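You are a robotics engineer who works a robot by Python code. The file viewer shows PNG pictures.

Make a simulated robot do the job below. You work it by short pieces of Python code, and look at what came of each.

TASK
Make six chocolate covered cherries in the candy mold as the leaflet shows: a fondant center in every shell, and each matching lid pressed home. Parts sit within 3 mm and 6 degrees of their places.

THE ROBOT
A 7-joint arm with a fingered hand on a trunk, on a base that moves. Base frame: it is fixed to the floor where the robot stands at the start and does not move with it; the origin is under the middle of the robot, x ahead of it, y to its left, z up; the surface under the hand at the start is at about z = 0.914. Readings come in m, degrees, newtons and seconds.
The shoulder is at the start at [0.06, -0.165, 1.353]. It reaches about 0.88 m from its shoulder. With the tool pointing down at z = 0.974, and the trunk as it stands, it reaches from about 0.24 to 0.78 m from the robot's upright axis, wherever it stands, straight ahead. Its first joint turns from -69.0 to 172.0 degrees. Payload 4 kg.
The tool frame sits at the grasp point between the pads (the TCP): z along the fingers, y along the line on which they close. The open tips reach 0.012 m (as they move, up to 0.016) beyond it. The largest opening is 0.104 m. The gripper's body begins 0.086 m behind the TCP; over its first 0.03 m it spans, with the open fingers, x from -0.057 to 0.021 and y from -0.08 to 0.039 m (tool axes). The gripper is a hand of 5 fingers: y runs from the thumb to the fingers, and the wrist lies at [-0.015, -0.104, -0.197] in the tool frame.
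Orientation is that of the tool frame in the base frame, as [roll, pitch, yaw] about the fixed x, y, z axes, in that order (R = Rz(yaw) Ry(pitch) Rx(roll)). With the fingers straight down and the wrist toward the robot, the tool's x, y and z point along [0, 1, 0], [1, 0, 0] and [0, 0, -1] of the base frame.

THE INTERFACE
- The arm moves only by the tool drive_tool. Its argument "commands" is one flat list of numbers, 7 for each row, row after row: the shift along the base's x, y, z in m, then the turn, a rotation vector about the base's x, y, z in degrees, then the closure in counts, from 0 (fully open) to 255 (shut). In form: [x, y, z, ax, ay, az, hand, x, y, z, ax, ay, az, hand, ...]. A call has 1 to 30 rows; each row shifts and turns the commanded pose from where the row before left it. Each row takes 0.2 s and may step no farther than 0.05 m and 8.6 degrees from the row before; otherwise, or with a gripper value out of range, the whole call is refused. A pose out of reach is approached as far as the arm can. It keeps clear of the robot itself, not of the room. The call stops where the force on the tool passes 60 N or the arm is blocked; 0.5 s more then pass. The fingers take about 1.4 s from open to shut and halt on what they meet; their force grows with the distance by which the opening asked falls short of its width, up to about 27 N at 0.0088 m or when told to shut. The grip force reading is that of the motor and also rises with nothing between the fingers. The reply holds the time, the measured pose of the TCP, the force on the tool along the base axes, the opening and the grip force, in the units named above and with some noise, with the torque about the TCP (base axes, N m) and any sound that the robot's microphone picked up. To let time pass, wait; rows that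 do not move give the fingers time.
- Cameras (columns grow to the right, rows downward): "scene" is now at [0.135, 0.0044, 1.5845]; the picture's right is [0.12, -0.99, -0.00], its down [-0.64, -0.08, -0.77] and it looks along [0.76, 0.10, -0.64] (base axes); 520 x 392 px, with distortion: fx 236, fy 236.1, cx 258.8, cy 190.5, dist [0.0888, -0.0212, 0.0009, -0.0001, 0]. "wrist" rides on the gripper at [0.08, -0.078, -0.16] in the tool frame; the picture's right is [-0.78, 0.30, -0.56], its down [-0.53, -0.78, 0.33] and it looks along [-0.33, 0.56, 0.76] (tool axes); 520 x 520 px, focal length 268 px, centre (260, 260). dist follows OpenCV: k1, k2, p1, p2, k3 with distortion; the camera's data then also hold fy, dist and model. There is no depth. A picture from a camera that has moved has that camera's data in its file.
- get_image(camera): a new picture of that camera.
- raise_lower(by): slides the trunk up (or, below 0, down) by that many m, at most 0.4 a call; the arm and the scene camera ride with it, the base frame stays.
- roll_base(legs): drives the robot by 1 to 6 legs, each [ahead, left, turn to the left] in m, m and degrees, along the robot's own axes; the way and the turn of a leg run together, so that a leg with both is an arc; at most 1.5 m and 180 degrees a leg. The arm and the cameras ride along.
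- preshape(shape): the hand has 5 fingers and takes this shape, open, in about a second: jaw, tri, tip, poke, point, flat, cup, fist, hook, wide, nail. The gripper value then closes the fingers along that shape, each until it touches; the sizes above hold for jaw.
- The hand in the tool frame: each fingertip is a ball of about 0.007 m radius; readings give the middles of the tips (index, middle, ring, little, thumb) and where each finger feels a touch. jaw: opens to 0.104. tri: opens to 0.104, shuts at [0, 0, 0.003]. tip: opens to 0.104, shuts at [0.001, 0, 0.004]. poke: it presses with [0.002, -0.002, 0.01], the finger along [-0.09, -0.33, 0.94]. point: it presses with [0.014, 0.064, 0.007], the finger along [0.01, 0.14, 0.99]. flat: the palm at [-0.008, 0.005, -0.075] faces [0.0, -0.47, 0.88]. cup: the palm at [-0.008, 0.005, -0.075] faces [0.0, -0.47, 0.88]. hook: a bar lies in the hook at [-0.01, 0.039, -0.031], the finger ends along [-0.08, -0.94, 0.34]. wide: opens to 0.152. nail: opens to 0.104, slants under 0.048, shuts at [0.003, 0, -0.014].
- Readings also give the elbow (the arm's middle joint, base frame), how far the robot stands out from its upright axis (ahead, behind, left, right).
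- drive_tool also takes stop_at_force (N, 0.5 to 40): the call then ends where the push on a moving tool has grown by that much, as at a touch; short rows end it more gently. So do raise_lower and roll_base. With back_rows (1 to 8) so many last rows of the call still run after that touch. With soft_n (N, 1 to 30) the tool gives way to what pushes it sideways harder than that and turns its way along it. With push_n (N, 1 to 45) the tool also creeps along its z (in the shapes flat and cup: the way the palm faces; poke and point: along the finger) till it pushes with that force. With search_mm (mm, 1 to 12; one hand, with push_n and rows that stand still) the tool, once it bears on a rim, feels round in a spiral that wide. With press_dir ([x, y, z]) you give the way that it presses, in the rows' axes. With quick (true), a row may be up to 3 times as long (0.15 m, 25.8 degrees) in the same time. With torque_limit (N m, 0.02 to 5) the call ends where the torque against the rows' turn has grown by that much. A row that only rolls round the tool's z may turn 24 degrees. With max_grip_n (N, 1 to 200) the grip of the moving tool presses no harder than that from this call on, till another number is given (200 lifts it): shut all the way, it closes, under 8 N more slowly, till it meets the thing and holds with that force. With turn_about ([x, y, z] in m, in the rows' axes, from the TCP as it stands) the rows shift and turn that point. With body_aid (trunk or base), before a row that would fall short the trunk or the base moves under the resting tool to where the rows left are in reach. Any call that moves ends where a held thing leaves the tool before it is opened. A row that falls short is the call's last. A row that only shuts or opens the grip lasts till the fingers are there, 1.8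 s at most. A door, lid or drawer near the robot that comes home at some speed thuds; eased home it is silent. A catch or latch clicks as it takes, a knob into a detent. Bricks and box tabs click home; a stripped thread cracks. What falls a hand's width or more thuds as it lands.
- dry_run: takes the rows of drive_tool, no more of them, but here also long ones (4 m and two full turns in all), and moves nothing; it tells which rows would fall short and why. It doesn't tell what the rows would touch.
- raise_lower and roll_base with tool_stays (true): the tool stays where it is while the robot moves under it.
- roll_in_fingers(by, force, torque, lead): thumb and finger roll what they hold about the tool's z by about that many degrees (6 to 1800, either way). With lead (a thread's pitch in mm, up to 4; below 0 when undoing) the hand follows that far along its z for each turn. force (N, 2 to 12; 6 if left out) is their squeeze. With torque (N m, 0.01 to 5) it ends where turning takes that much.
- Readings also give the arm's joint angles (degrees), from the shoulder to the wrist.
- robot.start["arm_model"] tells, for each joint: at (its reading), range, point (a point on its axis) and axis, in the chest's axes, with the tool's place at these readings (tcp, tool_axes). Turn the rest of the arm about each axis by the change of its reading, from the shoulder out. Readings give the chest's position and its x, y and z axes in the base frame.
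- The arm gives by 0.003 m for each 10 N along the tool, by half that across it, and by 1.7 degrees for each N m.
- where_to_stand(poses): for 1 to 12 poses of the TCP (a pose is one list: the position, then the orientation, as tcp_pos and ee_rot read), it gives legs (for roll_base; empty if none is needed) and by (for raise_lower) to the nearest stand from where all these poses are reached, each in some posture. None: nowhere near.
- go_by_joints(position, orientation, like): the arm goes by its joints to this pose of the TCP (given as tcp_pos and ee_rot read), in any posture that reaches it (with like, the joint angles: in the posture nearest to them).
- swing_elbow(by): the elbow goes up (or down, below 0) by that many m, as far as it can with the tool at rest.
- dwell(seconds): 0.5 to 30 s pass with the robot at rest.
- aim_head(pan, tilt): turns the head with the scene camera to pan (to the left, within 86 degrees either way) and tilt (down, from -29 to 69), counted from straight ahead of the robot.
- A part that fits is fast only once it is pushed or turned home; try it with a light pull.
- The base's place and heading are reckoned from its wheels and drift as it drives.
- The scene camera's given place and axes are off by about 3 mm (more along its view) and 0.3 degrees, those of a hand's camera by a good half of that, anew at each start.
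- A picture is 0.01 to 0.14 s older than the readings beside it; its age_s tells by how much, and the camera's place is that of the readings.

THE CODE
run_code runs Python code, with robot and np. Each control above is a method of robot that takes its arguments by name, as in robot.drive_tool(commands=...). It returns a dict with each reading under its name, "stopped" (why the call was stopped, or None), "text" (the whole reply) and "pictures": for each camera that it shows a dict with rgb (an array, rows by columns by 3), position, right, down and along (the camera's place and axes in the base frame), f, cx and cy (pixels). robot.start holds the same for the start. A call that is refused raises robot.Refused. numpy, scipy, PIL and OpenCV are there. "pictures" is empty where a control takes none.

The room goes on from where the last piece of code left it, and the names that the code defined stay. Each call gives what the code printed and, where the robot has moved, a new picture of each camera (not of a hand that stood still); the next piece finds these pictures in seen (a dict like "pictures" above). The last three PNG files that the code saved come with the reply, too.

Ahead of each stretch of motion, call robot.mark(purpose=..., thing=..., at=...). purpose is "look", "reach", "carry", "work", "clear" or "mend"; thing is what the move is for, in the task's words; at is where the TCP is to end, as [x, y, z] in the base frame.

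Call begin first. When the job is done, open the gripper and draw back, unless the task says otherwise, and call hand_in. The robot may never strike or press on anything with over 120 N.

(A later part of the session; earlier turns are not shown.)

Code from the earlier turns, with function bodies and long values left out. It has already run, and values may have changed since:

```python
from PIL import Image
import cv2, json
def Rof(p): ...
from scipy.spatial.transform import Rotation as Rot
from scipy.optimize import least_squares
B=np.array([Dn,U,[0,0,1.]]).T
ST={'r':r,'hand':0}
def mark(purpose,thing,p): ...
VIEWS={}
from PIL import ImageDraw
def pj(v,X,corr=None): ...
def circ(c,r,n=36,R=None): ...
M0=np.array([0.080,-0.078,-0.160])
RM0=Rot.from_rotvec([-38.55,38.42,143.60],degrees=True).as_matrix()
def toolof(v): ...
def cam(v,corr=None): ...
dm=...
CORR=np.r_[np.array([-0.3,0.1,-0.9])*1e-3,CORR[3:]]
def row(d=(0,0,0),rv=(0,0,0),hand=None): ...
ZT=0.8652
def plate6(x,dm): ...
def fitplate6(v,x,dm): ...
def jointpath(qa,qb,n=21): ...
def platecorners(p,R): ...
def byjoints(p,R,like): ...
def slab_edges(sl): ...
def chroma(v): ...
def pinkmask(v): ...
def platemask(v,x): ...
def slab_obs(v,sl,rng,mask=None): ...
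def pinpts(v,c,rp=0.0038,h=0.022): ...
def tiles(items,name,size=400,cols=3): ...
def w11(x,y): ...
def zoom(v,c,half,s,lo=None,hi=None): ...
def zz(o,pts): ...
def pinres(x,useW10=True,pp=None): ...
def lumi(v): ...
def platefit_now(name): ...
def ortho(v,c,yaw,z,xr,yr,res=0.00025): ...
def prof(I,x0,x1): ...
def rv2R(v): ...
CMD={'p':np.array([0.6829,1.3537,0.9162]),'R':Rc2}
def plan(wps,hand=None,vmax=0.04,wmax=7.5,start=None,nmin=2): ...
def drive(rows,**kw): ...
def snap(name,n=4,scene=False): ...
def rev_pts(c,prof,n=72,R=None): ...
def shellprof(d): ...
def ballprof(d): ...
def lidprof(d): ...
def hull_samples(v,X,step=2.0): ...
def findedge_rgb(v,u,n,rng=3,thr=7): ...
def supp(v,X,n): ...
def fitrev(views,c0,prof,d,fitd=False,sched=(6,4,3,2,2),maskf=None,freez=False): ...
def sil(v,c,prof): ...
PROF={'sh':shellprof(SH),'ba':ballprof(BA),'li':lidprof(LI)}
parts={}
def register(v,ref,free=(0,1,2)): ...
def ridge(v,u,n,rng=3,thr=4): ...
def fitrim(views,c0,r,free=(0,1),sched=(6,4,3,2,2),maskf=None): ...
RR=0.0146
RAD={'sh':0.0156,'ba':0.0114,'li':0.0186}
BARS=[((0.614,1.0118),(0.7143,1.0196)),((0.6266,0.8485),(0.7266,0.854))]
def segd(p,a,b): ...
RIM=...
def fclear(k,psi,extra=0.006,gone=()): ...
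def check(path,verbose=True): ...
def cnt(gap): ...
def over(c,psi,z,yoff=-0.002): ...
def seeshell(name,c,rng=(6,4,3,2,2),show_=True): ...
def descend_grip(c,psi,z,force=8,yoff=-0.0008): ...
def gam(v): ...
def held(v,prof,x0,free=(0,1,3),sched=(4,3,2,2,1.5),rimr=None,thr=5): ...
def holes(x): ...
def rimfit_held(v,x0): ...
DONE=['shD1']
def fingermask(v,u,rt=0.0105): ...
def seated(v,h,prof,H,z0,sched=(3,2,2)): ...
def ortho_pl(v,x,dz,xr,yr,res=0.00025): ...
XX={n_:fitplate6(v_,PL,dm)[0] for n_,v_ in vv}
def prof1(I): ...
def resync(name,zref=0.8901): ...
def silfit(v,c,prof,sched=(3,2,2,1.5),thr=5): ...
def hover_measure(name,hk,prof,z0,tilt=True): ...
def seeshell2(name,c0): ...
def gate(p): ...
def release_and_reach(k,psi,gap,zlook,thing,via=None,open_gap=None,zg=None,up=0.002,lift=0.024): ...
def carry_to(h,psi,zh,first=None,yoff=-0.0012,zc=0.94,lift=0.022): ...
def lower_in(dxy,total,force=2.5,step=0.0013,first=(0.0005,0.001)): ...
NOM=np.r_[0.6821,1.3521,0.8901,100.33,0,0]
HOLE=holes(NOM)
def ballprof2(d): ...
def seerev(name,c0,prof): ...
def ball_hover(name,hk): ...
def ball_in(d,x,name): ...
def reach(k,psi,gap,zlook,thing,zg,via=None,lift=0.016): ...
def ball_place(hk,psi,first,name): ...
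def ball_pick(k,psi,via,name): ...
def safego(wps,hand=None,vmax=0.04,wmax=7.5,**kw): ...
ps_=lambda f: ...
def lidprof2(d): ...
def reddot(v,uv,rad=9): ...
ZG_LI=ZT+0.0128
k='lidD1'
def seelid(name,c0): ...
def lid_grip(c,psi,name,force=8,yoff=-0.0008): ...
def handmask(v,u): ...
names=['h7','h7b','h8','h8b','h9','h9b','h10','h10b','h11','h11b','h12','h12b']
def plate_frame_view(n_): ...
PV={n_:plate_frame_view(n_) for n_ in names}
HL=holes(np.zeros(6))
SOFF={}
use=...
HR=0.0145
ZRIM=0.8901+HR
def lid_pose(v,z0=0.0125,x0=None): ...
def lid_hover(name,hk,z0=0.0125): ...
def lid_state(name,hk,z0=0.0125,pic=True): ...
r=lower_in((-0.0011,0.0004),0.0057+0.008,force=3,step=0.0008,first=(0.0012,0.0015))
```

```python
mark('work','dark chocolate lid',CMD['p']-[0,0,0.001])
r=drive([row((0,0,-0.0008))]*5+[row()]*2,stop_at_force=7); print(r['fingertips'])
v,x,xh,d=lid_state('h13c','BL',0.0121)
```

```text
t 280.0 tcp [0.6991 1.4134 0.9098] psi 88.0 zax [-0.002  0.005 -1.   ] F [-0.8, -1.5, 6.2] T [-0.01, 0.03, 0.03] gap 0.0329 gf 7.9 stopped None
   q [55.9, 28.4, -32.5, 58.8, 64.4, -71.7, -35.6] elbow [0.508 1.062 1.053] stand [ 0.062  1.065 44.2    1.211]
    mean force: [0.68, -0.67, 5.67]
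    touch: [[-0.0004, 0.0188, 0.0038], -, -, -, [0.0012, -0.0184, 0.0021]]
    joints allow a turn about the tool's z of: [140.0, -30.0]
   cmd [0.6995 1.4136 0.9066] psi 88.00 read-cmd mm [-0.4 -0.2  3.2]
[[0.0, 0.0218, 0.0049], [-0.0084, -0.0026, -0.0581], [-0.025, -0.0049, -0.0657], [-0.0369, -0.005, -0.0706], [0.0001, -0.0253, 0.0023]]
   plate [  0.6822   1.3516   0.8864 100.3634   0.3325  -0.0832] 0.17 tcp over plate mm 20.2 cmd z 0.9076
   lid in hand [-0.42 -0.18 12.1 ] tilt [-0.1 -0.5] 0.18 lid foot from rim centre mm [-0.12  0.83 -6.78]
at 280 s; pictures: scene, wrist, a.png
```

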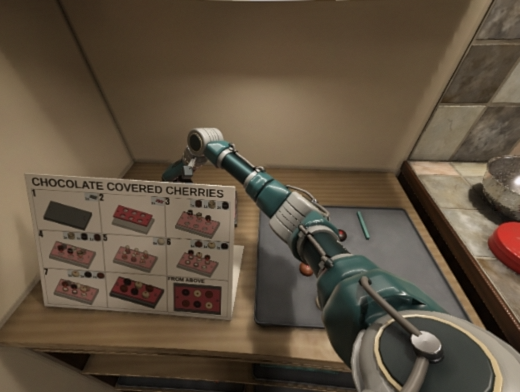

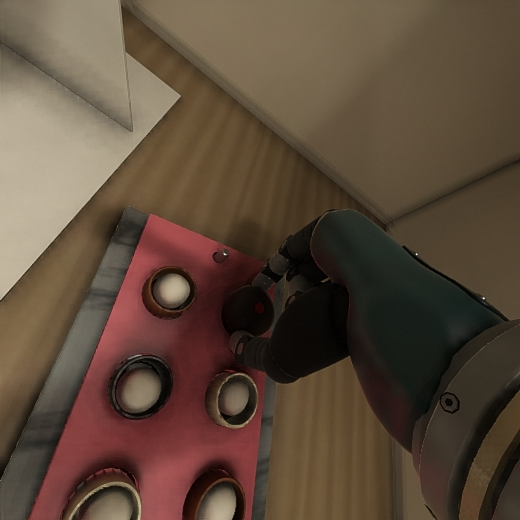

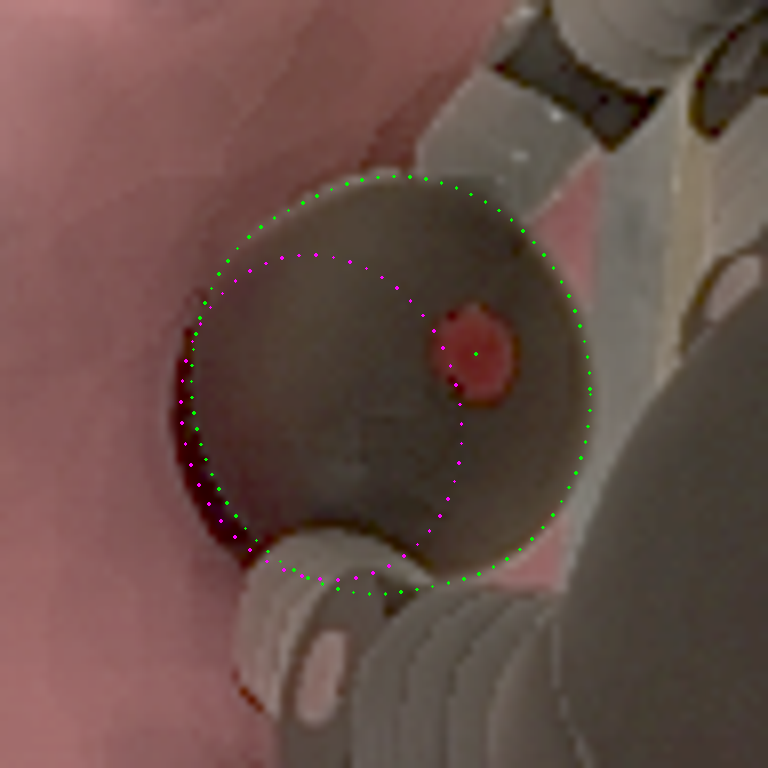

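```python
va=snap('h13d',12)
r=drive([row((0,0,d_)) for d_ in (0.002,0.0025,0.0025,0.0015)]+[row()]*3); print(r['fingertips'])
vb=snap('h13e',14); print(fitplate6(vb,NOM,dm)[0])
ims=[]
for v_ in (VIEWS['h13'],va,vb):
    f=v_['rgbf'][280:350,205:275]; ims.append(Image.fromarray((np.clip(f/60,0,1)**0.7*255).astype(np.uint8)).resize((490,490),Image.BICUBIC))
Wd=Image.new('RGB',(1470,490)); [Wd.paste(im,(490*i,0)) for i,im in enumerate(ims)]; Wd.save('a.png')
```

```text
t 281.5 tcp [0.7    1.4126 0.9164] psi 88.0 zax [-0.003  0.002 -1.   ] F [0.0, 0.0, -0.4] T [0.03, -0.01, 0.0] gap 0.0329 gf 7.8 stopped None
   q [56.3, 28.6, -32.4, 59.3, 64.4, -72.6, -35.1] elbow [0.512 1.064 1.057] stand [ 0.061  1.066 44.2    1.21 ]
    mean force: [-0.17, -0.14, -0.4]
    touch: [[0.0, 0.0177, 0.0044], -, -, -, [0.0007, -0.0185, 0.0033]]
    joints allow a turn about the tool's z of: [140.0, -30.0]
   cmd [0.6995 1.4136 0.9161] psi 88.00 read-cmd mm [ 0.5 -1.   0.3]
[[0.0, 0.0218, 0.0049], [-0.0084, -0.0026, -0.0581], [-0.025, -0.0049, -0.0657], [-0.0369, -0.005, -0.0706], [0.0018, -0.0257, 0.0029]]
[  0.6819   1.3519   0.8902 100.3755   0.393   -0.1419]
at 282 s; pictures: scene, wrist, a.png
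```

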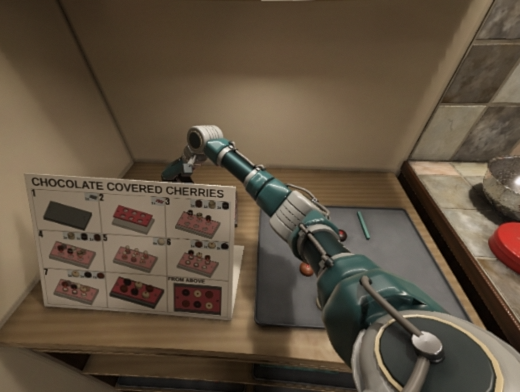

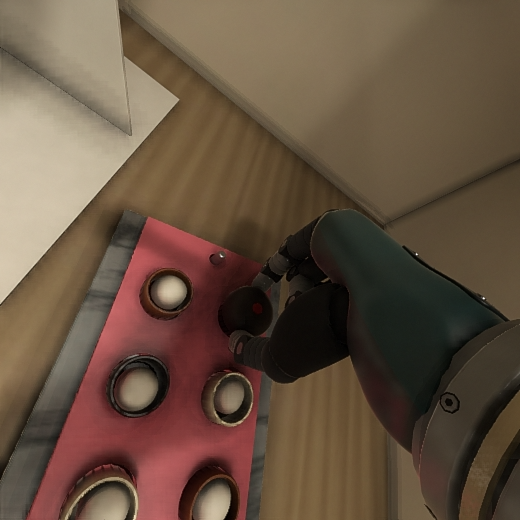

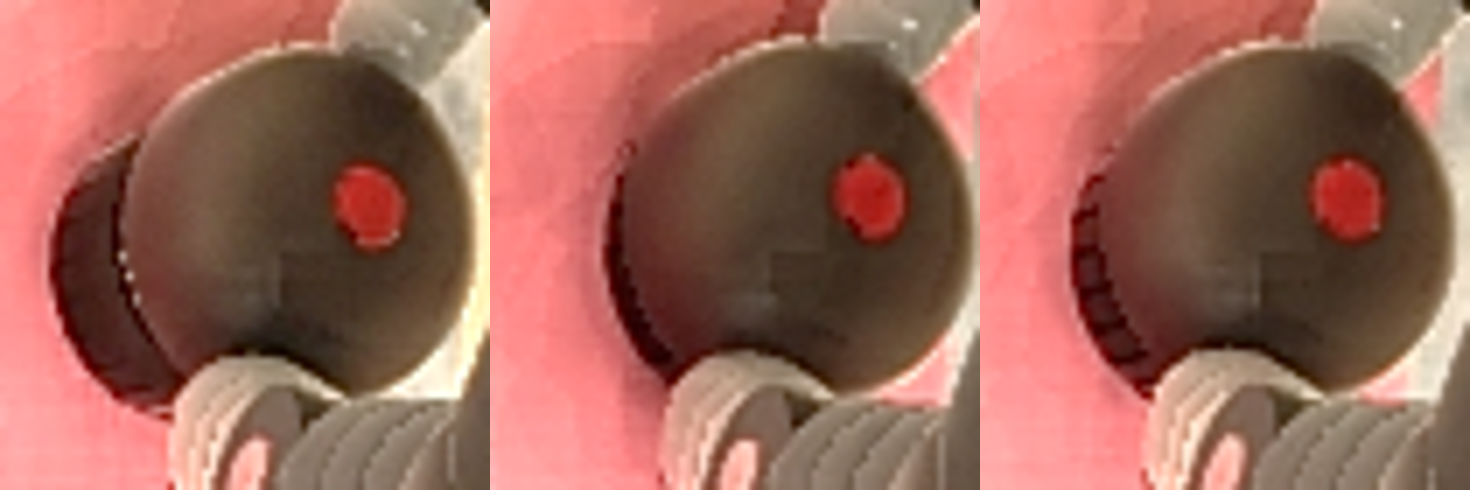

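```python
r=drive([row((0,0,-d_)) for d_ in (0.0015,0.0018,0.0015,0.001,0.0008,0.0008)]+[row()]*1,stop_at_force=3)
v,x,h=resync('h13f'); assert h<0.0216,h
k='lidW2'; psi=88; ST['thing']='dark chocolate lid'
r=release_and_reach(k,psi,0.049,ZT+0.044,'white chocolate lid',via=(0.56,1.06,0.93),open_gap=0.044,zg=ZG_LI,up=0.0012,lift=0.022)
v,c=seelid('g14',parts[k]); print(r['fingertips'])
```

```text
t 283.4 tcp [0.6993 1.4131 0.9118] psi 88.0 zax [-0.003  0.004 -1.   ] F [0.3, -0.1, 1.5] T [0.02, -0.02, 0.02] gap 0.0323 gf 8.3 stopped stopped in row 7: the force on the tool changed by as much as was asked; the commanded pose now lies on the row's line, as far along as the tool got
   q [56.0, 28.4, -32.4, 59.0, 64.3, -72.1, -35.4] elbow [0.51  1.064 1.056] stand [ 0.061  1.066 44.2    1.21 ]
    touch: [[-0.0012, 0.0181, 0.0043], -, -, -, [0.0008, -0.0196, 0.0027]]
    joints allow a turn about the tool's z of: [140.0, -30.0]
    stopped in row 7: the force on the tool changed by as much as was asked; the commanded pose now lies on the row's line, as far along as the tool got
   (commanded z re-read)
   cmd [0.6995 1.4136 0.9114] psi 88.00 read-cmd mm [-0.2 -0.5  0.4]
   plate [  0.6823   1.3513   0.8898 100.3995   0.373   -0.1712] 0.18 tcp over plate mm 21.5 cmd z 0.9110
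t 284.4 tcp [0.6993 1.4128 0.912 ] psi 88.0 zax [-0.003  0.002 -1.   ] F [0.3, -0.1, 0.5] T [0.01, 0.01, 0.02] gap 0.0424 gf 0.0 stopped None
   q [56.0, 28.5, -32.4, 59.0, 64.3, -72.2, -35.4] elbow [0.51  1.064 1.056] stand [ 0.061  1.066 44.2    1.21 ]
    mean force: [0.07, -0.03, 0.3]
    joints allow a turn about the tool's z of: [140.0, -30.0]
   cmd [0.6995 1.4136 0.9122] psi 88.00 read-cmd mm [-0.2 -0.7 -0.2]
   tips [0.0001, 0.0289, 0.0038] [-0.0002, -0.0298, 0.0025]
check: n 19 hand 0.098 cam 0.052 arm-axis 0.073 elbow zmin 1.04 q end [-54.  31.  57. 138.  89. -79. -48.] q2max 72
t 289.3 tcp [0.4336 0.9886 0.9069] psi 88.0 zax [-0.002  0.004 -1.   ] F [-0.2, -0.7, 0.4] T [0.01, 0.01, -0.01] gap 0.0484 gf 0.1 stopped None
   q [-49.4, 29.5, 55.7, 138.4, 86.1, -83.6, -47.4] elbow [0.192 0.712 1.016] stand [ 0.059  1.063 44.2    1.21 ]
    joints allow a turn about the tool's z of: [20.0, -180.0]
   cmd [0.433  0.9878 0.9092] psi 88.00 read-cmd mm [ 0.5  0.8 -2.3]
   now [-49.  30.  56. 138.  86. -84. -47.] elb [0.19 0.71 1.02] sw 61 clear 0.317
found [0.4326 0.9863 0.8652] 0.34 88 moved mm [-0.4 -0.7  0. ]
by dot [0.4319 0.9857] [-0.6 -0.6]
[[-0.0003, 0.0323, 0.0037], [-0.0078, -0.0039, -0.0481], [-0.0248, -0.0072, -0.056], [-0.0374, -0.0081, -0.0622], [-0.0006, -0.0318, 0.0028]]
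at 289 s; pictures: scene, wrist, a.png
```

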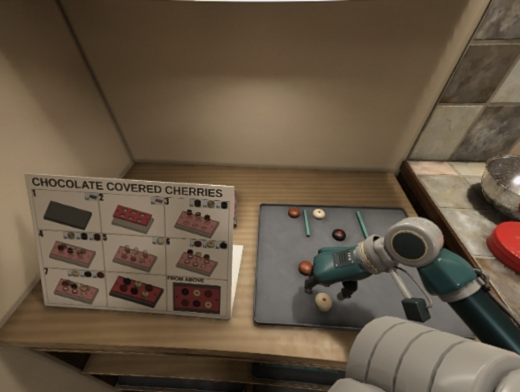

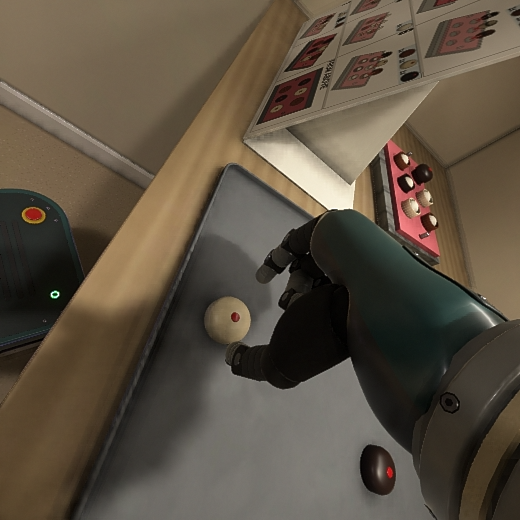

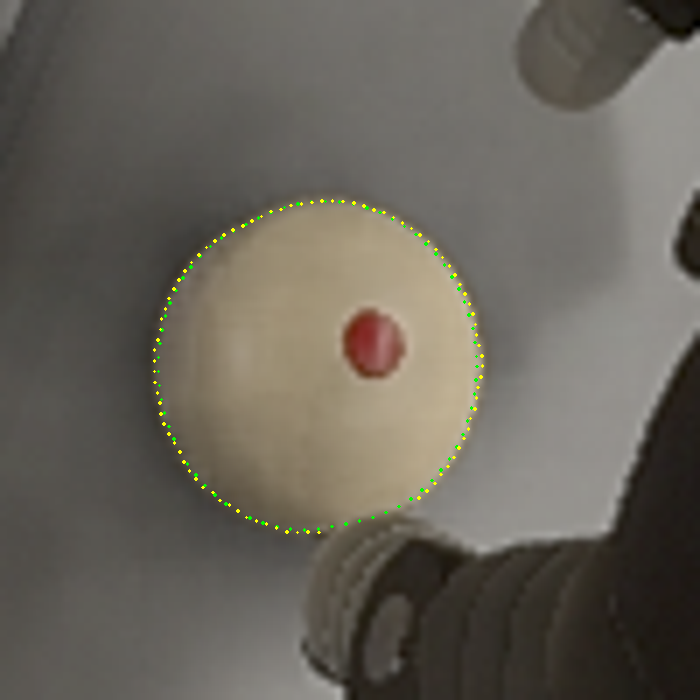

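```python
r,x1=lid_grip(c,psi,'g14b'); DONE.append(k); print(r['text'])
```

```text
t 292.1 tcp [0.4327 0.9876 0.8763] psi 88.0 zax [-0.002  0.004 -1.   ] F [0.4, 0.4, 0.4] T [0.0, 0.0, 0.0] gap 0.0484 gf 0.0 stopped None
   q [-49.7, 27.0, 51.0, 136.1, 82.3, -80.9, -51.7] elbow [0.176 0.719 1.009] stand [ 0.059  1.063 44.2    1.21 ]
    joints allow a turn about the tool's z of: [30.0, -190.0]
   cmd [0.4323 0.9868 0.8767] psi 88.00 read-cmd mm [ 0.4  0.8 -0.4]
t 293.9 tcp [0.4328 0.9875 0.8765] psi 88.0 zax [-0.002  0.004 -1.   ] F [0.7, 0.8, -0.3] T [0.01, 0.01, 0.0] gap 0.0329 gf 8.2 stopped None
   q [-49.7, 27.0, 51.0, 136.1, 82.3, -80.9, -51.7] elbow [0.176 0.719 1.009] stand [ 0.059  1.063 44.2    1.21 ]
    mean force: [0.11, 0.01, 0.03]
    touch: [[-0.0001, 0.0184, 0.0041], -, -, -, [0.0003, -0.0198, 0.0037]]
    joints allow a turn about the tool's z of: [30.0, -190.0]
   cmd [0.4323 0.9868 0.8767] psi 88.00 read-cmd mm [ 0.5  0.7 -0.2]
[[0.0008, 0.0234, 0.0041], [-0.0087, -0.0042, -0.0561], [-0.0251, -0.0059, -0.0627], [-0.0364, -0.0073, -0.068], [0.0009, -0.0236, 0.0036]]
in hand [ 0.64 -1.95  9.07] 0.11
time: 293.9
tcp_pos: [1.0758, 0.0721, 0.8765]
ee_rot: [179.8, -0.1, 115.5]
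force: [0.7, 0.8, -0.3]
mean force: [0.11, 0.01, 0.03]
ft_torque: [0.01, 0.01, 0.0]
finger_gap: 0.0329
gripper_force: 8.2
shape: tip
fingertips: [[0.0008, 0.0234, 0.0041], [-0.0087, -0.0042, -0.0561], [-0.0251, -0.0059, -0.0627], [-0.0364, -0.0073, -0.068], [0.0009, -0.0236, 0.0036]]
touch: [[-0.0001, 0.0184, 0.0041], -, -, -, [0.0003, -0.0198, 0.0037]]
joint angles: [-49.7, 27.0, 51.0, 136.1, 82.3, -80.9, -51.7]
elbow: [0.7191, 0.1763, 1.0087]
joints allow a turn about the tool's z of: [30.0, -190.0]
trunk travel left (down, up): [-0.706, 0.204]
robot x, y, heading: [0.9709, 0.4421, -18.3]
stands out: [0.274, 0.24, 0.24, 0.458]
chest position: [0.9697, 0.4385, 1.2098]
chest axes: [[0.9496, -0.3135, 0.0005], [0.3135, 0.9496, 0.0031], [-0.0015, -0.0028, 1.0]]
head pan, tilt: [-38.0, 42.0]
at 294 s; pictures: scene, wrist, a.png
```

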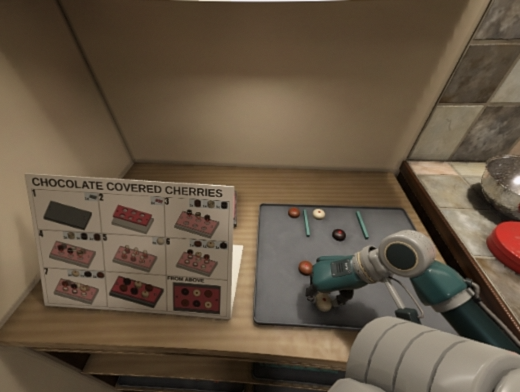

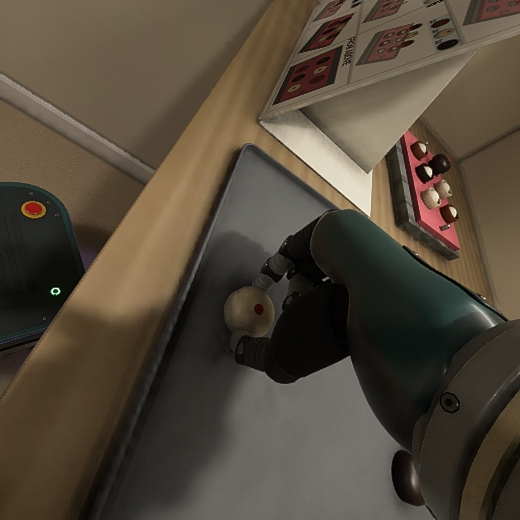

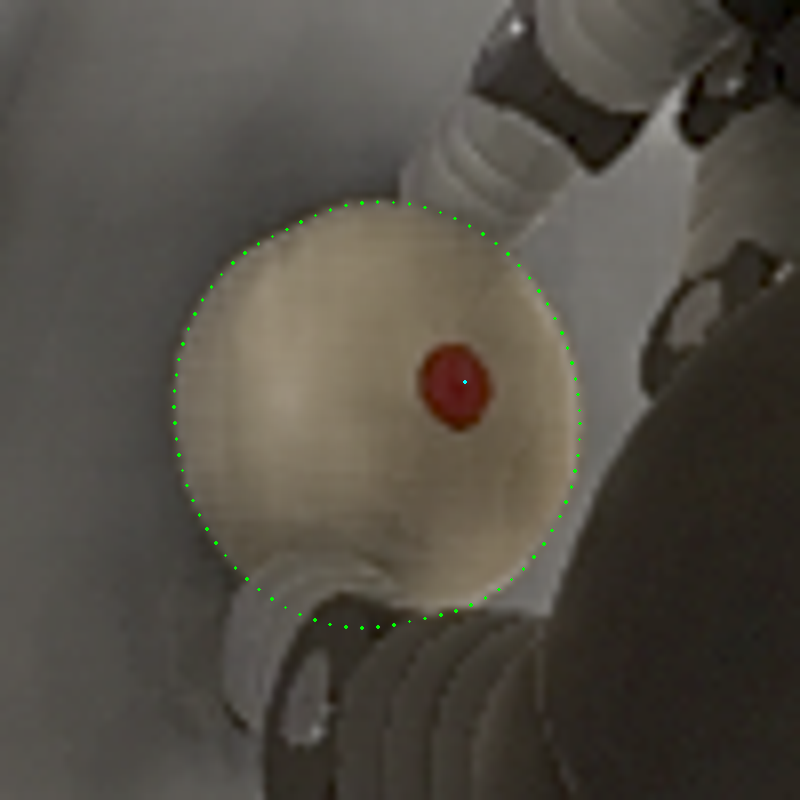

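```python
hk='BM'; v=VIEWS['g14b']; print(lid_pose(v,0.0115)[0])
mark('carry','white chocolate lid',np.r_[HOLE[hk][:2],ZRIM+0.006])
r=carry_to(HOLE[hk],75,ZRIM+0.0195,first=(0.56,1.06,0.93),zc=0.942,yoff=-0.001)
v,x,xh,d=lid_hover('h14',hk,0.0115)
```

```text
[-0.0006 -0.0006  0.0115 -1.5569 -2.3639]
check: n 20 hand 0.099 cam 0.046 arm-axis 0.101 elbow zmin 1.01 q end [ 50.  37. -31.  71.  61. -71. -20.] q2max 68
t 298.4 tcp [0.7101 1.3593 0.9224] psi 75.3 zax [-0.002  0.    -1.   ] F [0.0, 0.3, 0.2] T [-0.01, 0.01, 0.02] gap 0.0329 gf 7.8 stopped None
   q [49.0, 36.5, -29.0, 73.0, 59.4, -72.1, -19.2] elbow [0.512 1.005 1.043] stand [ 0.062  1.066 44.2    1.211]
    touch: [[0.0002, 0.0177, 0.0037], -, -, -, [0.0004, -0.0191, 0.0057]]
    joints allow a turn about the tool's z of: [150.0, -60.0]
   cmd [0.7108 1.3583 0.9241] psi 75.00 read-cmd mm [-0.7  1.  -1.7]
   now [ 49.  36. -29.  73.  59. -72. -19.] elb [0.51 1.01 1.04] sw 46 clear 0.098
plate [  0.682    1.3507   0.8908 100.3039   0.2327  -0.0733] 0.15 147 diff [-0.1 -1.4  0.7]
lid in hand [-0.21 -1.17 11.51] tilt [-1.5 -2.8] 0.16 bias 0.20 offset to rim mm [-0.57 -1.94 -7.24]
at 298 s; pictures: scene, wrist, a.png
```

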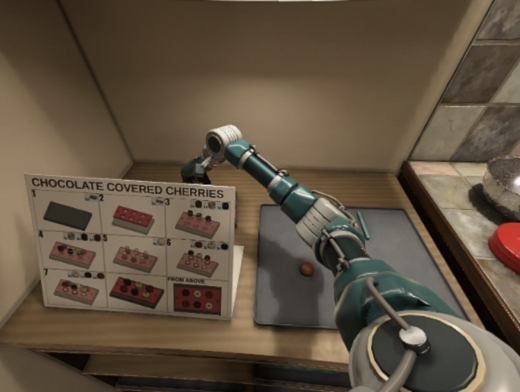

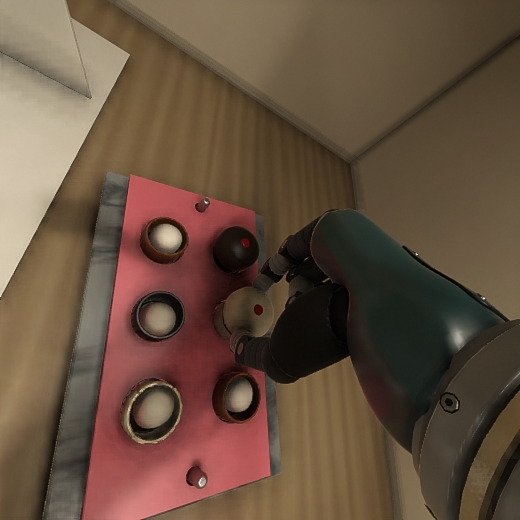

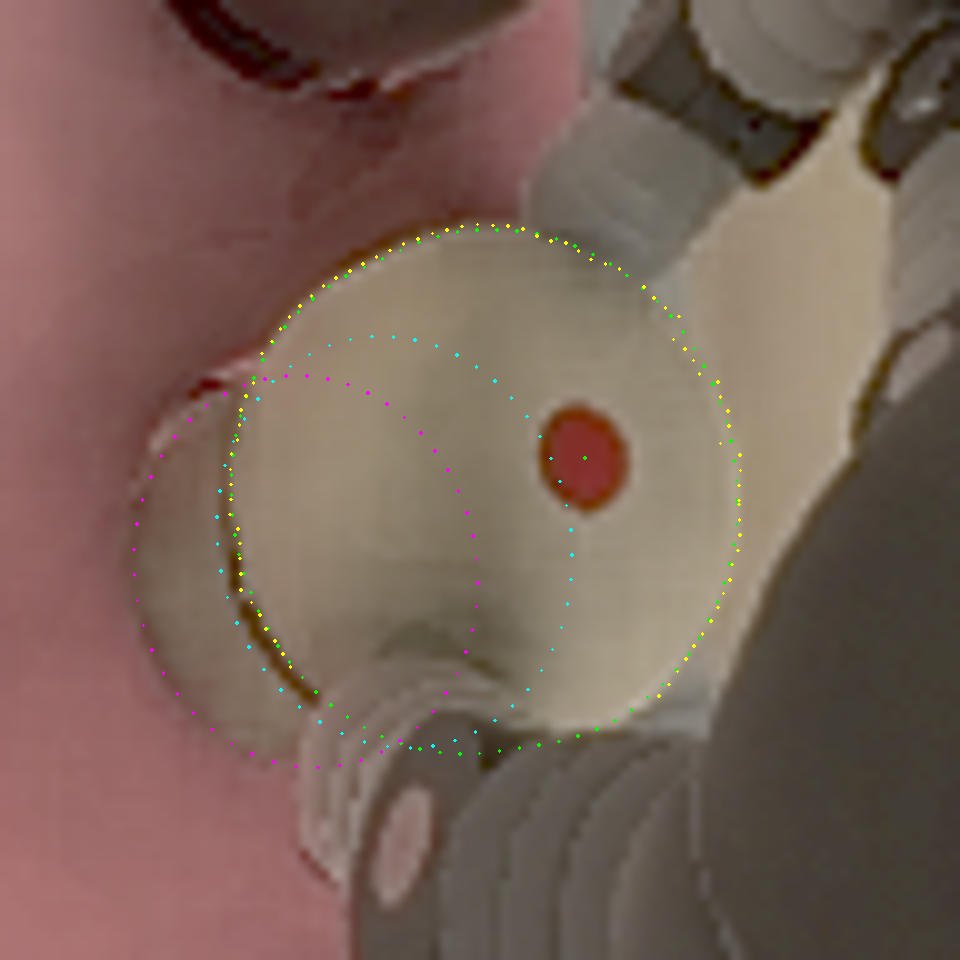

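```python
dxy=d[:2]-0.35*(x[:2]-NOM[:2]); print(dxy)
mark('work','white chocolate lid',np.r_[HOLE[hk][:2],ZRIM+0.006])
r=lower_in(dxy,-d[2]+0.0085,force=5,step=0.0008,first=(0.0012,0.0015))
print([l for l in r['text'].split('\n') if 'heard' in l or 'stop' in l])
v,x,xh,o=lid_state('s14',hk,0.0115)
```

```text
[-0.0005 -0.0014]
t 302.5 tcp [0.7125 1.3581 0.9129] psi 75.3 zax [-0.004 -0.001 -1.   ] F [-0.6, 0.8, 1.9] T [0.01, 0.05, 0.01] gap 0.033 gf 7.8 stopped stopped in row 18: the force on the tool changed by as much as was asked; the commanded pose now lies on the row's line, as far along as the tool got
   q [48.2, 36.2, -29.0, 72.0, 59.3, -70.9, -20.1] elbow [0.508 1.007 1.039] stand [ 0.061  1.066 44.2    1.211]
    touch: [[0.0, 0.017, 0.0044], -, -, -, [0.0004, -0.0189, 0.0038]]
    joints allow a turn about the tool's z of: [150.0, -50.0]
    heard: snap
    stopped in row 18: the force on the tool changed by as much as was asked; the commanded pose now lies on the row's line, as far along as the tool got
   (commanded z re-read)
   cmd [0.7103 1.3568 0.9123] psi 75.00 read-cmd mm [2.2 1.2 0.6]
['heard: snap', "stopped in row 18: the force on the tool changed by as much as was asked; the commanded pose now lies on the row's line, as far along as the tool got"]
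   plate [  0.6808   1.35     0.89   100.3603   0.2344  -0.0272] 0.19 tcp over plate mm 22.3 cmd z 0.9116
   lid in hand [-0.23 -1.27 11.52] tilt [-1.2 -2. ] 0.16 lid foot from rim centre mm [ 1.23  1.02 -3.7 ]
at 303 s; pictures: scene, wrist, a.png
```

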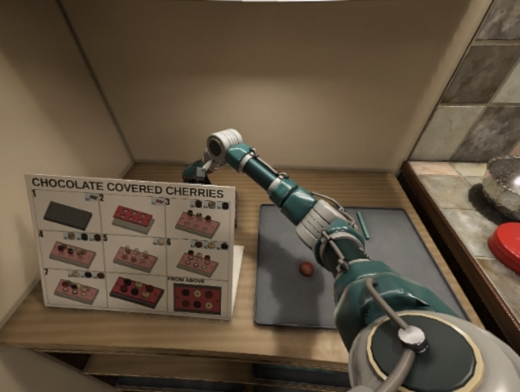

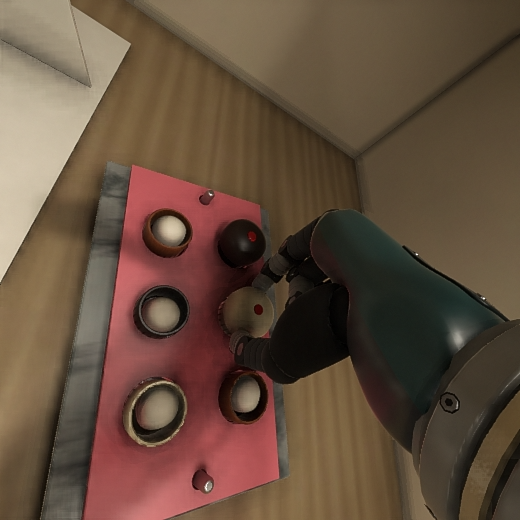

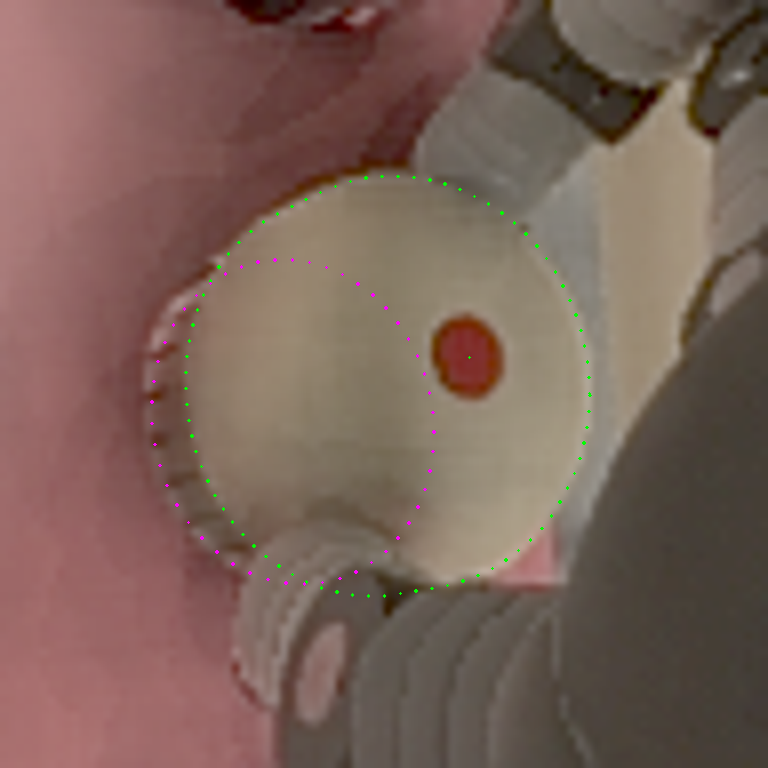

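```python
items=[]
for nm,hk_,z0 in [('h13','BL',0.0125),('h13b','BL',0.0125),('h13c','BL',0.0125),('h13d','BL',0.0125),('h13f','BL',0.0125),('s14','BM',0.0115)]:
    v=VIEWS[nm]; x,e,n=fitplate6(v,NOM,dm); xh,ch,Ro,e2,ee,b=lid_pose(v,z0); sh=holes(x)[hk_]+plate6(x,dm)[2]@SOFF[hk_]
    cam=B.T@np.array(v['position']); 
    print(nm,'plate',x[:3].round(4),'in hand',(xh[:3]*1000).round(2),xh[3:].round(1),'foot-rim',((ch-sh)*1000).round(2),'F',v['r']['force'],'ray',((ch-cam)/(ch-cam)[2]).round(2), v['r'].get('touch'))
    items.append((v,[(hull_samples(v,rev_pts(ch,PROF['li'],R=Ro))[0][::3],'lime'),(pj(v,circ(sh-[0,0,HR],0.0156,30)[0]),'magenta')],pj(v,ch+[0,0,0.003])[0],45,2.6))
tiles(items,'a.png',450,3)
```

```text
h13 plate [0.6814 1.351  0.8908] in hand [-0.   -1.16 12.5 ] [-1.6 -1.3] foot-rim [1.32 0.07 5.23] F [-0.9, 0.3, 0.5] ray [-0.47 -0.43  1.  ] [[-0.0013, 0.0186, 0.0041], None, None, None, [0.0011, -0.0204, 0.0043]]
Traceback (most recent call last):
  File "code104", line 6, in <module>
    items.append((v,[(hull_samples(v,rev_pts(ch,PROF['li'],R=Ro))[0][::3],'lime'),(pj(v,circ(sh-[0,0,HR],0.0156,30)[0]),'magenta')],pj(v,ch+[0,0,0.003])[0],45,2.6))
                      ~~~~~~~~~~~~^^^^^^^^^^^^^^^^^^^^^^^^^^^^^^^
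  File "code45", line 15, in hull_samples
    u=pj(v,X); h=cv2.convexHull(u.astype(np.float32)).reshape(-1,2).astype(float); h=np.vstack([h,h[:1]])
  File "code13", line 11, in pj
    C,R=cam(v,corr); c=(np.atleast_2d(X)-C)@R; x=c[:,:2]/c[:,2:]
        ~~~^^^^^^^^
TypeError: 'numpy.ndarray' object is not callable
at 303 s; pictures: none, as the robot has not moved
```

```python
def cam(v,corr=None):
    if 'dist' in v:
        if '_C' not in v: v['_C']=B.T@np.array(v['position']); v['_R']=B.T@Rof(v)
        return v['_C'],v['_R']
    corr=CORR if corr is None else corr; p,R=toolof(v)
    return p+R@(M0+corr[:3]), R@Rot.from_rotvec(corr[3:]).as_matrix()@RM0
items=[]
for nm,hk_,z0 in [('h13','BL',0.0125),('h13b','BL',0.0125),('h13c','BL',0.0125),('h13d','BL',0.0125),('h13f','BL',0.0125),('s14','BM',0.0115)]:
    v=VIEWS[nm]; x,e,n=fitplate6(v,NOM,dm); xh,ch,Ro,e2,ee,b=lid_pose(v,z0); sh=holes(x)[hk_]+plate6(x,dm)[2]@SOFF[hk_]
    cc_=cam(v)[0]
    print(nm,'plate',x[:3].round(4),'in hand',(xh[:3]*1000).round(2),xh[3:].round(1),'foot-rim',((ch-sh)*1000).round(2),'F',v['r']['force'],'ray',((ch-cc_)/(ch-cc_)[2]).round(2), v['r'].get('touch'))
    items.append((v,[(hull_samples(v,rev_pts(ch,PROF['li'],R=Ro))[0][::3],'lime'),(pj(v,circ(sh-[0,0,HR],0.0156,30)[0]),'magenta')],pj(v,ch+[0,0,0.003])[0],45,2.6))
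tiles(items,'a.png',450,3)
```

```text
h13 plate [0.6814 1.351  0.8908] in hand [-0.   -1.16 12.5 ] [-1.6 -1.3] foot-rim [1.32 0.07 5.23] F [-0.9, 0.3, 0.5] ray [-0.47 -0.43  1.  ] [[-0.0013, 0.0186, 0.0041], None, None, None, [0.0011, -0.0204, 0.0043]]
h13b plate [0.6821 1.3514 0.8897] in hand [-0.03 -0.84 12.5 ] [ 0.  -0.1] foot-rim [-0.42  0.4  -5.83] F [0.1, 0.5, 2.5] ray [-0.47 -0.43  1.  ] [[-0.0013, 0.0181, 0.0039], None, None, None, [0.0015, -0.0193, 0.0034]]
h13c plate [0.6822 1.3516 0.8864] in hand [-0.64 -0.02 12.5 ] [-0.1 -0.4] foot-rim [ 0.11  0.98 -7.17] F [-0.8, -1.5, 6.2] ray [-0.48 -0.44  1.  ] [[-0.0004, 0.0188, 0.0038], None, None, None, [0.0012, -0.0184, 0.0021]]
h13d plate [0.6822 1.3516 0.8875] in hand [-0.6  -0.03 12.5 ] [ 0.1 -0.3] foot-rim [ 0.04  0.99 -7.17] F [-0.8, -1.5, 6.2] ray [-0.48 -0.44  1.  ] [[-0.0004, 0.0188, 0.0038], None, None, None, [0.0012, -0.0184, 0.0021]]
h13f plate [0.6823 1.3513 0.8898] in hand [-0.06 -0.63 12.5 ] [-0.7 -0.2] foot-rim [-0.47  0.65 -5.92] F [0.3, -0.1, 1.5] ray [-0.47 -0.43  1.  ] [[-0.0012, 0.0181, 0.0043], None, None, None, [0.0008, -0.0196, 0.0027]]
s14 plate [0.6808 1.35   0.89  ] in hand [-0.23 -1.27 11.52] [-1.2 -2. ] foot-rim [ 1.23  1.02 -3.7 ] F [-0.6, 0.8, 1.9] ray [-0.56 -0.31  1.  ] [[0.0, 0.017, 0.0044], None, None, None, [0.0004, -0.0189, 0.0038]]
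at 303 s; pictures: a.png
```

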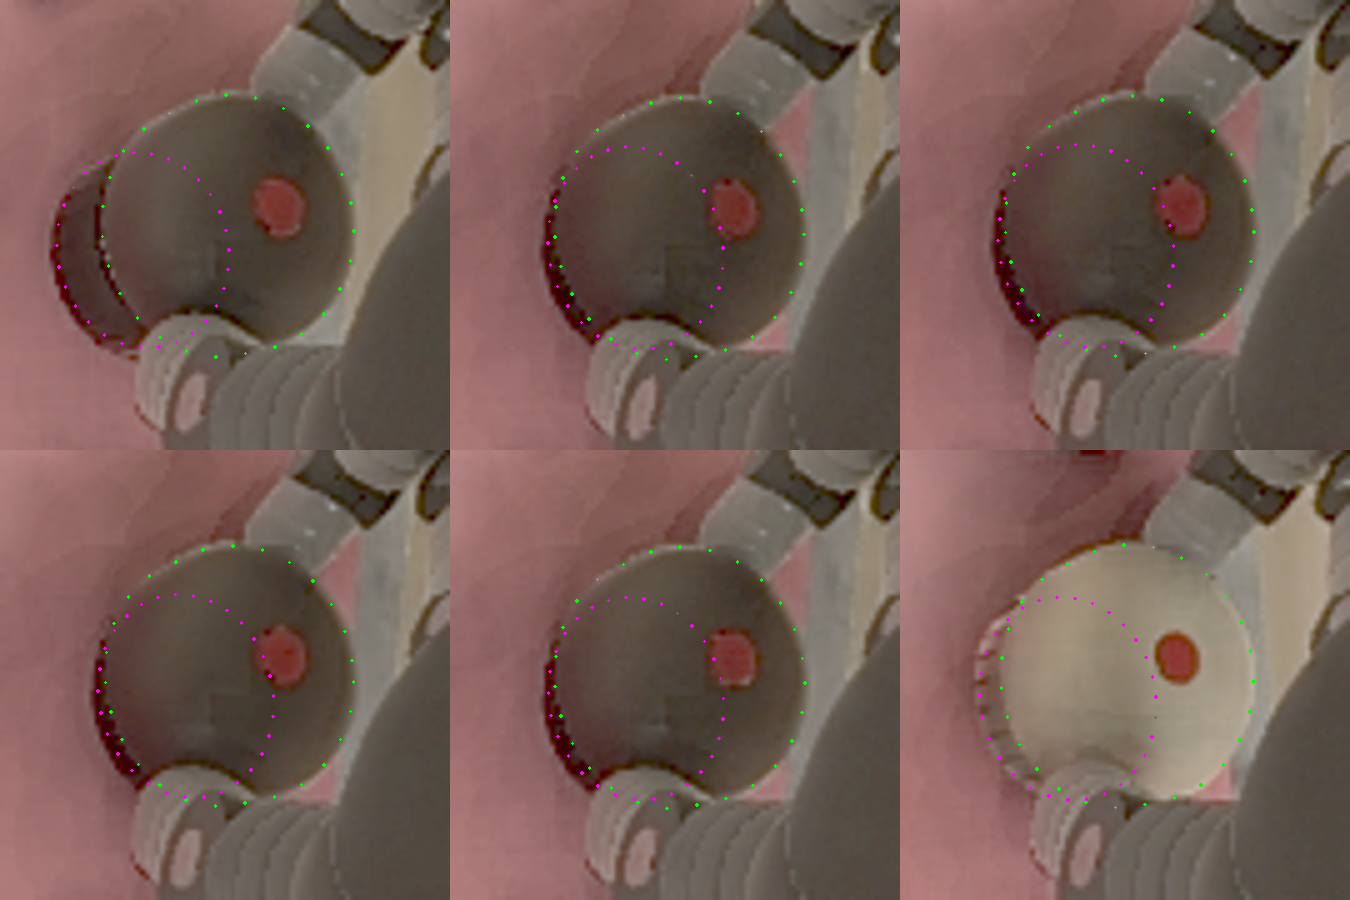

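```python
r=drive([row((-0.0002,-0.0001,-0.0006))]*4+[row((0,0,-0.0006))]*5,stop_at_force=5)
v,x,xh,o=lid_state('s14b',hk,0.0115)
```

```text
t 305.2 tcp [0.7109 1.3583 0.9106] psi 75.3 zax [ 0.003  0.003 -1.   ] F [0.2, 1.2, 2.6] T [-0.02, 0.01, -0.01] gap 0.033 gf 8.3 stopped stopped in row 9: the force on the tool changed by as much as was asked; the commanded pose now lies on the row's line, as far along as the tool got
   q [47.9, 36.2, -28.8, 72.2, 59.3, -70.6, -20.1] elbow [0.507 1.001 1.038] stand [ 0.061  1.066 44.2    1.211]
    touch: [[0.0007, 0.0159, 0.0031], -, -, -, [-0.0008, -0.0196, 0.0026]]
    joints allow a turn about the tool's z of: [150.0, -50.0]
    stopped in row 9: the force on the tool changed by as much as was asked; the commanded pose now lies on the row's line, as far along as the tool got
   (commanded z re-read)
   cmd [0.7095 1.3564 0.9098] psi 75.00 read-cmd mm [1.4 1.9 0.8]
   plate [  0.6804   1.3497   0.8882 100.4022   0.1421  -0.051 ] 0.20 tcp over plate mm 21.6 cmd z 0.9106
   lid in hand [-0.87 -0.86 11.51] tilt [-1.6 -1.5] 0.12 lid foot from rim centre mm [ 1.58  1.17 -4.41]
at 305 s; pictures: scene, wrist, a.png
```

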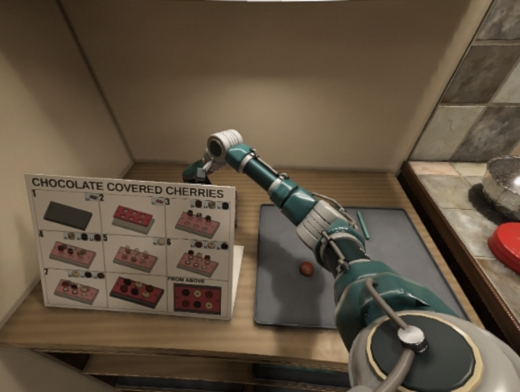

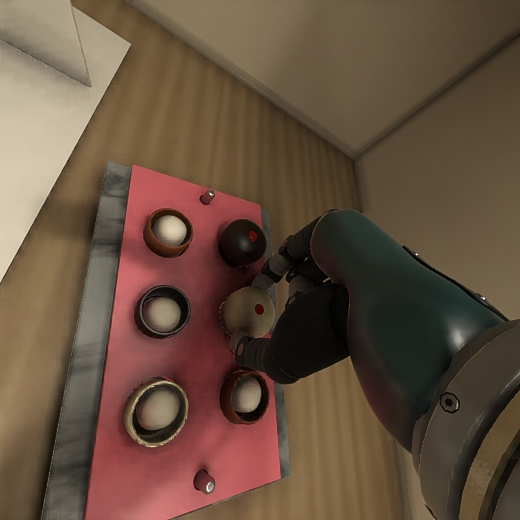

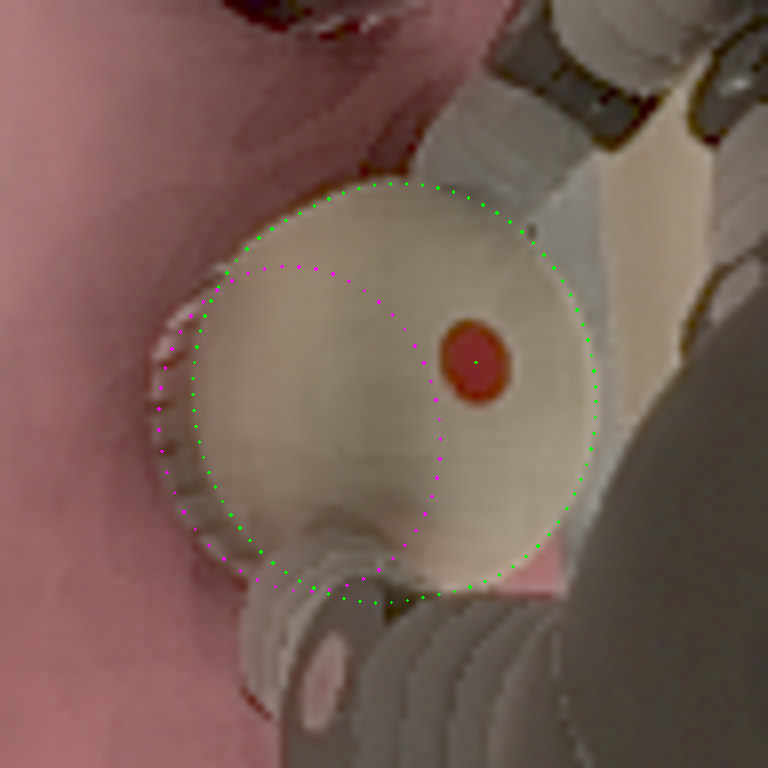

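```python
v=VIEWS['s14b']; x,e,n=fitplate6(v,NOM,dm); H=holes(x); items=[]
for hk_ in ['FL','FM','FR','BL','BM','BR']:
    sh=H[hk_]+plate6(x,dm)[2]@SOFF[hk_]
    items.append((v,[(pj(v,circ(sh-[0,0,HR],0.0156,24)[0]),'magenta'),(pj(v,circ(sh,0.0156,24)[0]),'cyan')],pj(v,sh-[0,0,0.004])[0],45,2.2))
tiles(items,'a.png',500,3)
print(PROF.keys()); print(np.array(PROF['sh']).round(4))
```

```text
dict_keys(['sh', 'ba', 'li'])
[[0.0156 0.    ]
 [0.0156 0.0223]]
at 305 s; pictures: a.png
```

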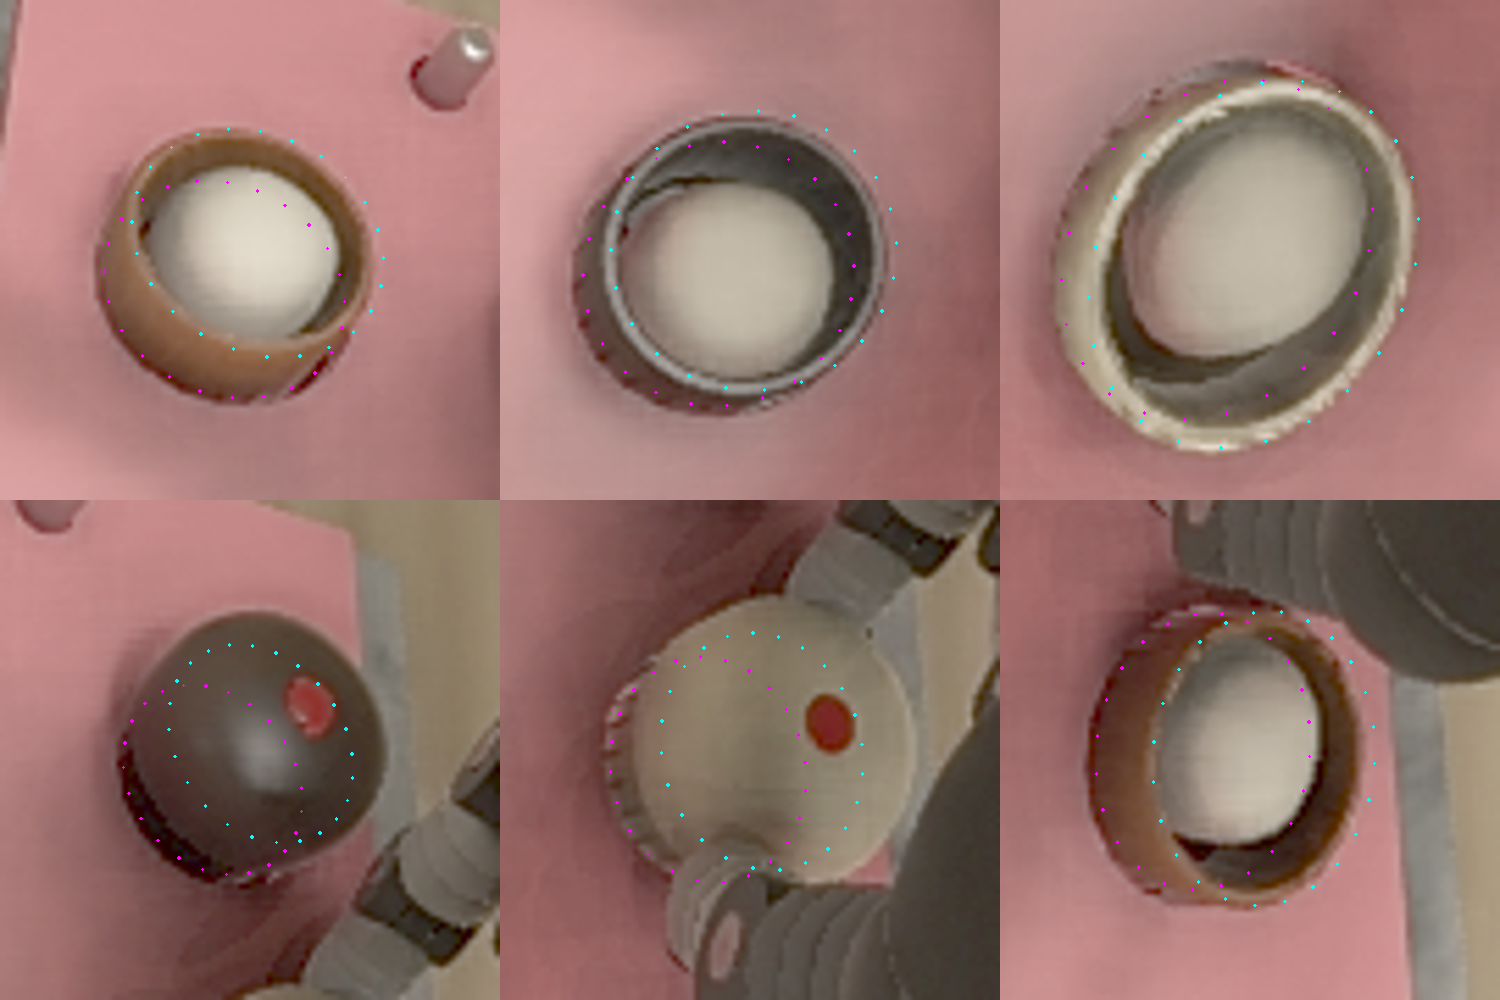

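```python
items=[]
P0=parts['lidM1']
for nm,v in VIEWS.items():
    if 'dist' in v: continue
    try:
        uv=pj(v,P0+[0,0,0.005])[0]; C_,R_=cam(v)
        if 20<uv[0]<500 and 20<uv[1]<500 and ((P0-C_)@R_)[2]>0: print(nm,uv.round(),np.linalg.norm(P0-C_).round(3),C_.round(3))
    except Exception as ex: print(nm,ex)
```

```text
W1 [137. 124.] 0.668 [0.26  0.874 1.335]
W9 [209. 440.] 0.269 [0.587 1.086 1.107]
W10 [162. 496.] 0.281 [0.61  1.121 1.121]
g2 [205.  81.] 0.388 [0.602 0.741 1.076]
g3 [331. 385.] 0.306 [0.479 1.048 1.076]
g4 [366. 471.] 0.343 [0.43  1.046 1.076]
g5 [387. 247.] 0.471 [0.366 0.796 1.076]
g6 [407. 304.] 0.465 [0.338 0.85  1.076]
g7 [288. 388.] 0.264 [0.542 1.007 1.072]
g7b [307. 388.] 0.243 [0.545 1.007 1.046]
g7c [308. 388.] 0.243 [0.545 1.007 1.046]
g8 [402. 410.] 0.387 [0.383 0.968 1.07 ]
g10 [335. 223.] 0.376 [0.513 0.797 1.07 ]
g11 [132.  81.] 0.324 [0.569 0.838 1.07 ]
g12 [ 79. 143.] 0.263 [0.582 0.937 1.07 ]
g13 [327. 324.] 0.303 [0.491 0.974 1.07 ]
g13b [351. 318.] 0.282 [0.492 0.973 1.038]
g14 [415. 362.] 0.429 [0.351 0.912 1.07 ]
g14b [441. 360.] 0.415 [0.35  0.911 1.037]
at 305 s; pictures: none, as the robot has not moved
```

```python
def ortho(v,c,half=0.06,z=ZT,n=600,gain=1.8):
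    s=np.linspace(-half,half,n); Dg,Ug=np.meshgrid(c[0]-s,c[1]-s,indexing='ij')   # up = +D, left = +U
    uv=pj(v,np.c_[Dg.ravel(),Ug.ravel(),np.full(n*n,z)]).reshape(n,n,2).astype(np.float32)
    im=cv2.remap(np.asarray(v['rgb'],np.float32),uv[...,0],uv[...,1],cv2.INTER_CUBIC)
    im=Image.fromarray(np.clip(255*(np.clip(im,0,255)/255)**(1/gain),0,255).astype(np.uint8)); dr=ImageDraw.Draw(im)
    f=lambda D_,U_:((c[1]-U_+half)/(2*half)*(n-1),(c[0]-D_+half)/(2*half)*(n-1))
    for D_ in np.arange(np.ceil((c[0]-half)*100),(c[0]+half)*100)/100:
        for U_ in np.arange(np.ceil((c[1]-half)*100),(c[1]+half)*100)/100:
            a,b=f(D_,U_); dr.ellipse([a-1,b-1,a+1,b+1],fill='yellow')
        dr.text((2,f(D_,0)[1]-5),'%.2f'%D_,fill='yellow')
    for U_ in np.arange(np.ceil((c[1]-half)*100),(c[1]+half)*100)/100: dr.text((f(0,U_)[0]-10,2),'%.2f'%U_,fill='cyan')
    return im,dr,f
W=Image.new('RGB',(1400,1400))
for i,nm in enumerate(['g7','g12','g3','W9']):
    im,dr,f=ortho(VIEWS[nm],(0.70,1.03),0.07,n=700); W.paste(im,(700*(i%2),700*(i//2)))
W.save('a.png'); print(BARS,RIM,RAD)
```

```text
[((0.614, 1.0118), (0.7143, 1.0196)), ((0.6266, 0.8485), (0.7266, 0.854))] [(array([0.7235, 1.1636]), array([0.7543, 0.7141])), (array([0.7543, 0.7141]), array([0.4074, 0.6851])), (array([0.7235, 1.1636]), array([0.2761, 1.1382])), (array([0.4074, 0.6851]), array([0.3676, 1.161 ]))] {'sh': 0.0156, 'ba': 0.0114, 'li': 0.0186}
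at 305 s; pictures: a.png
```

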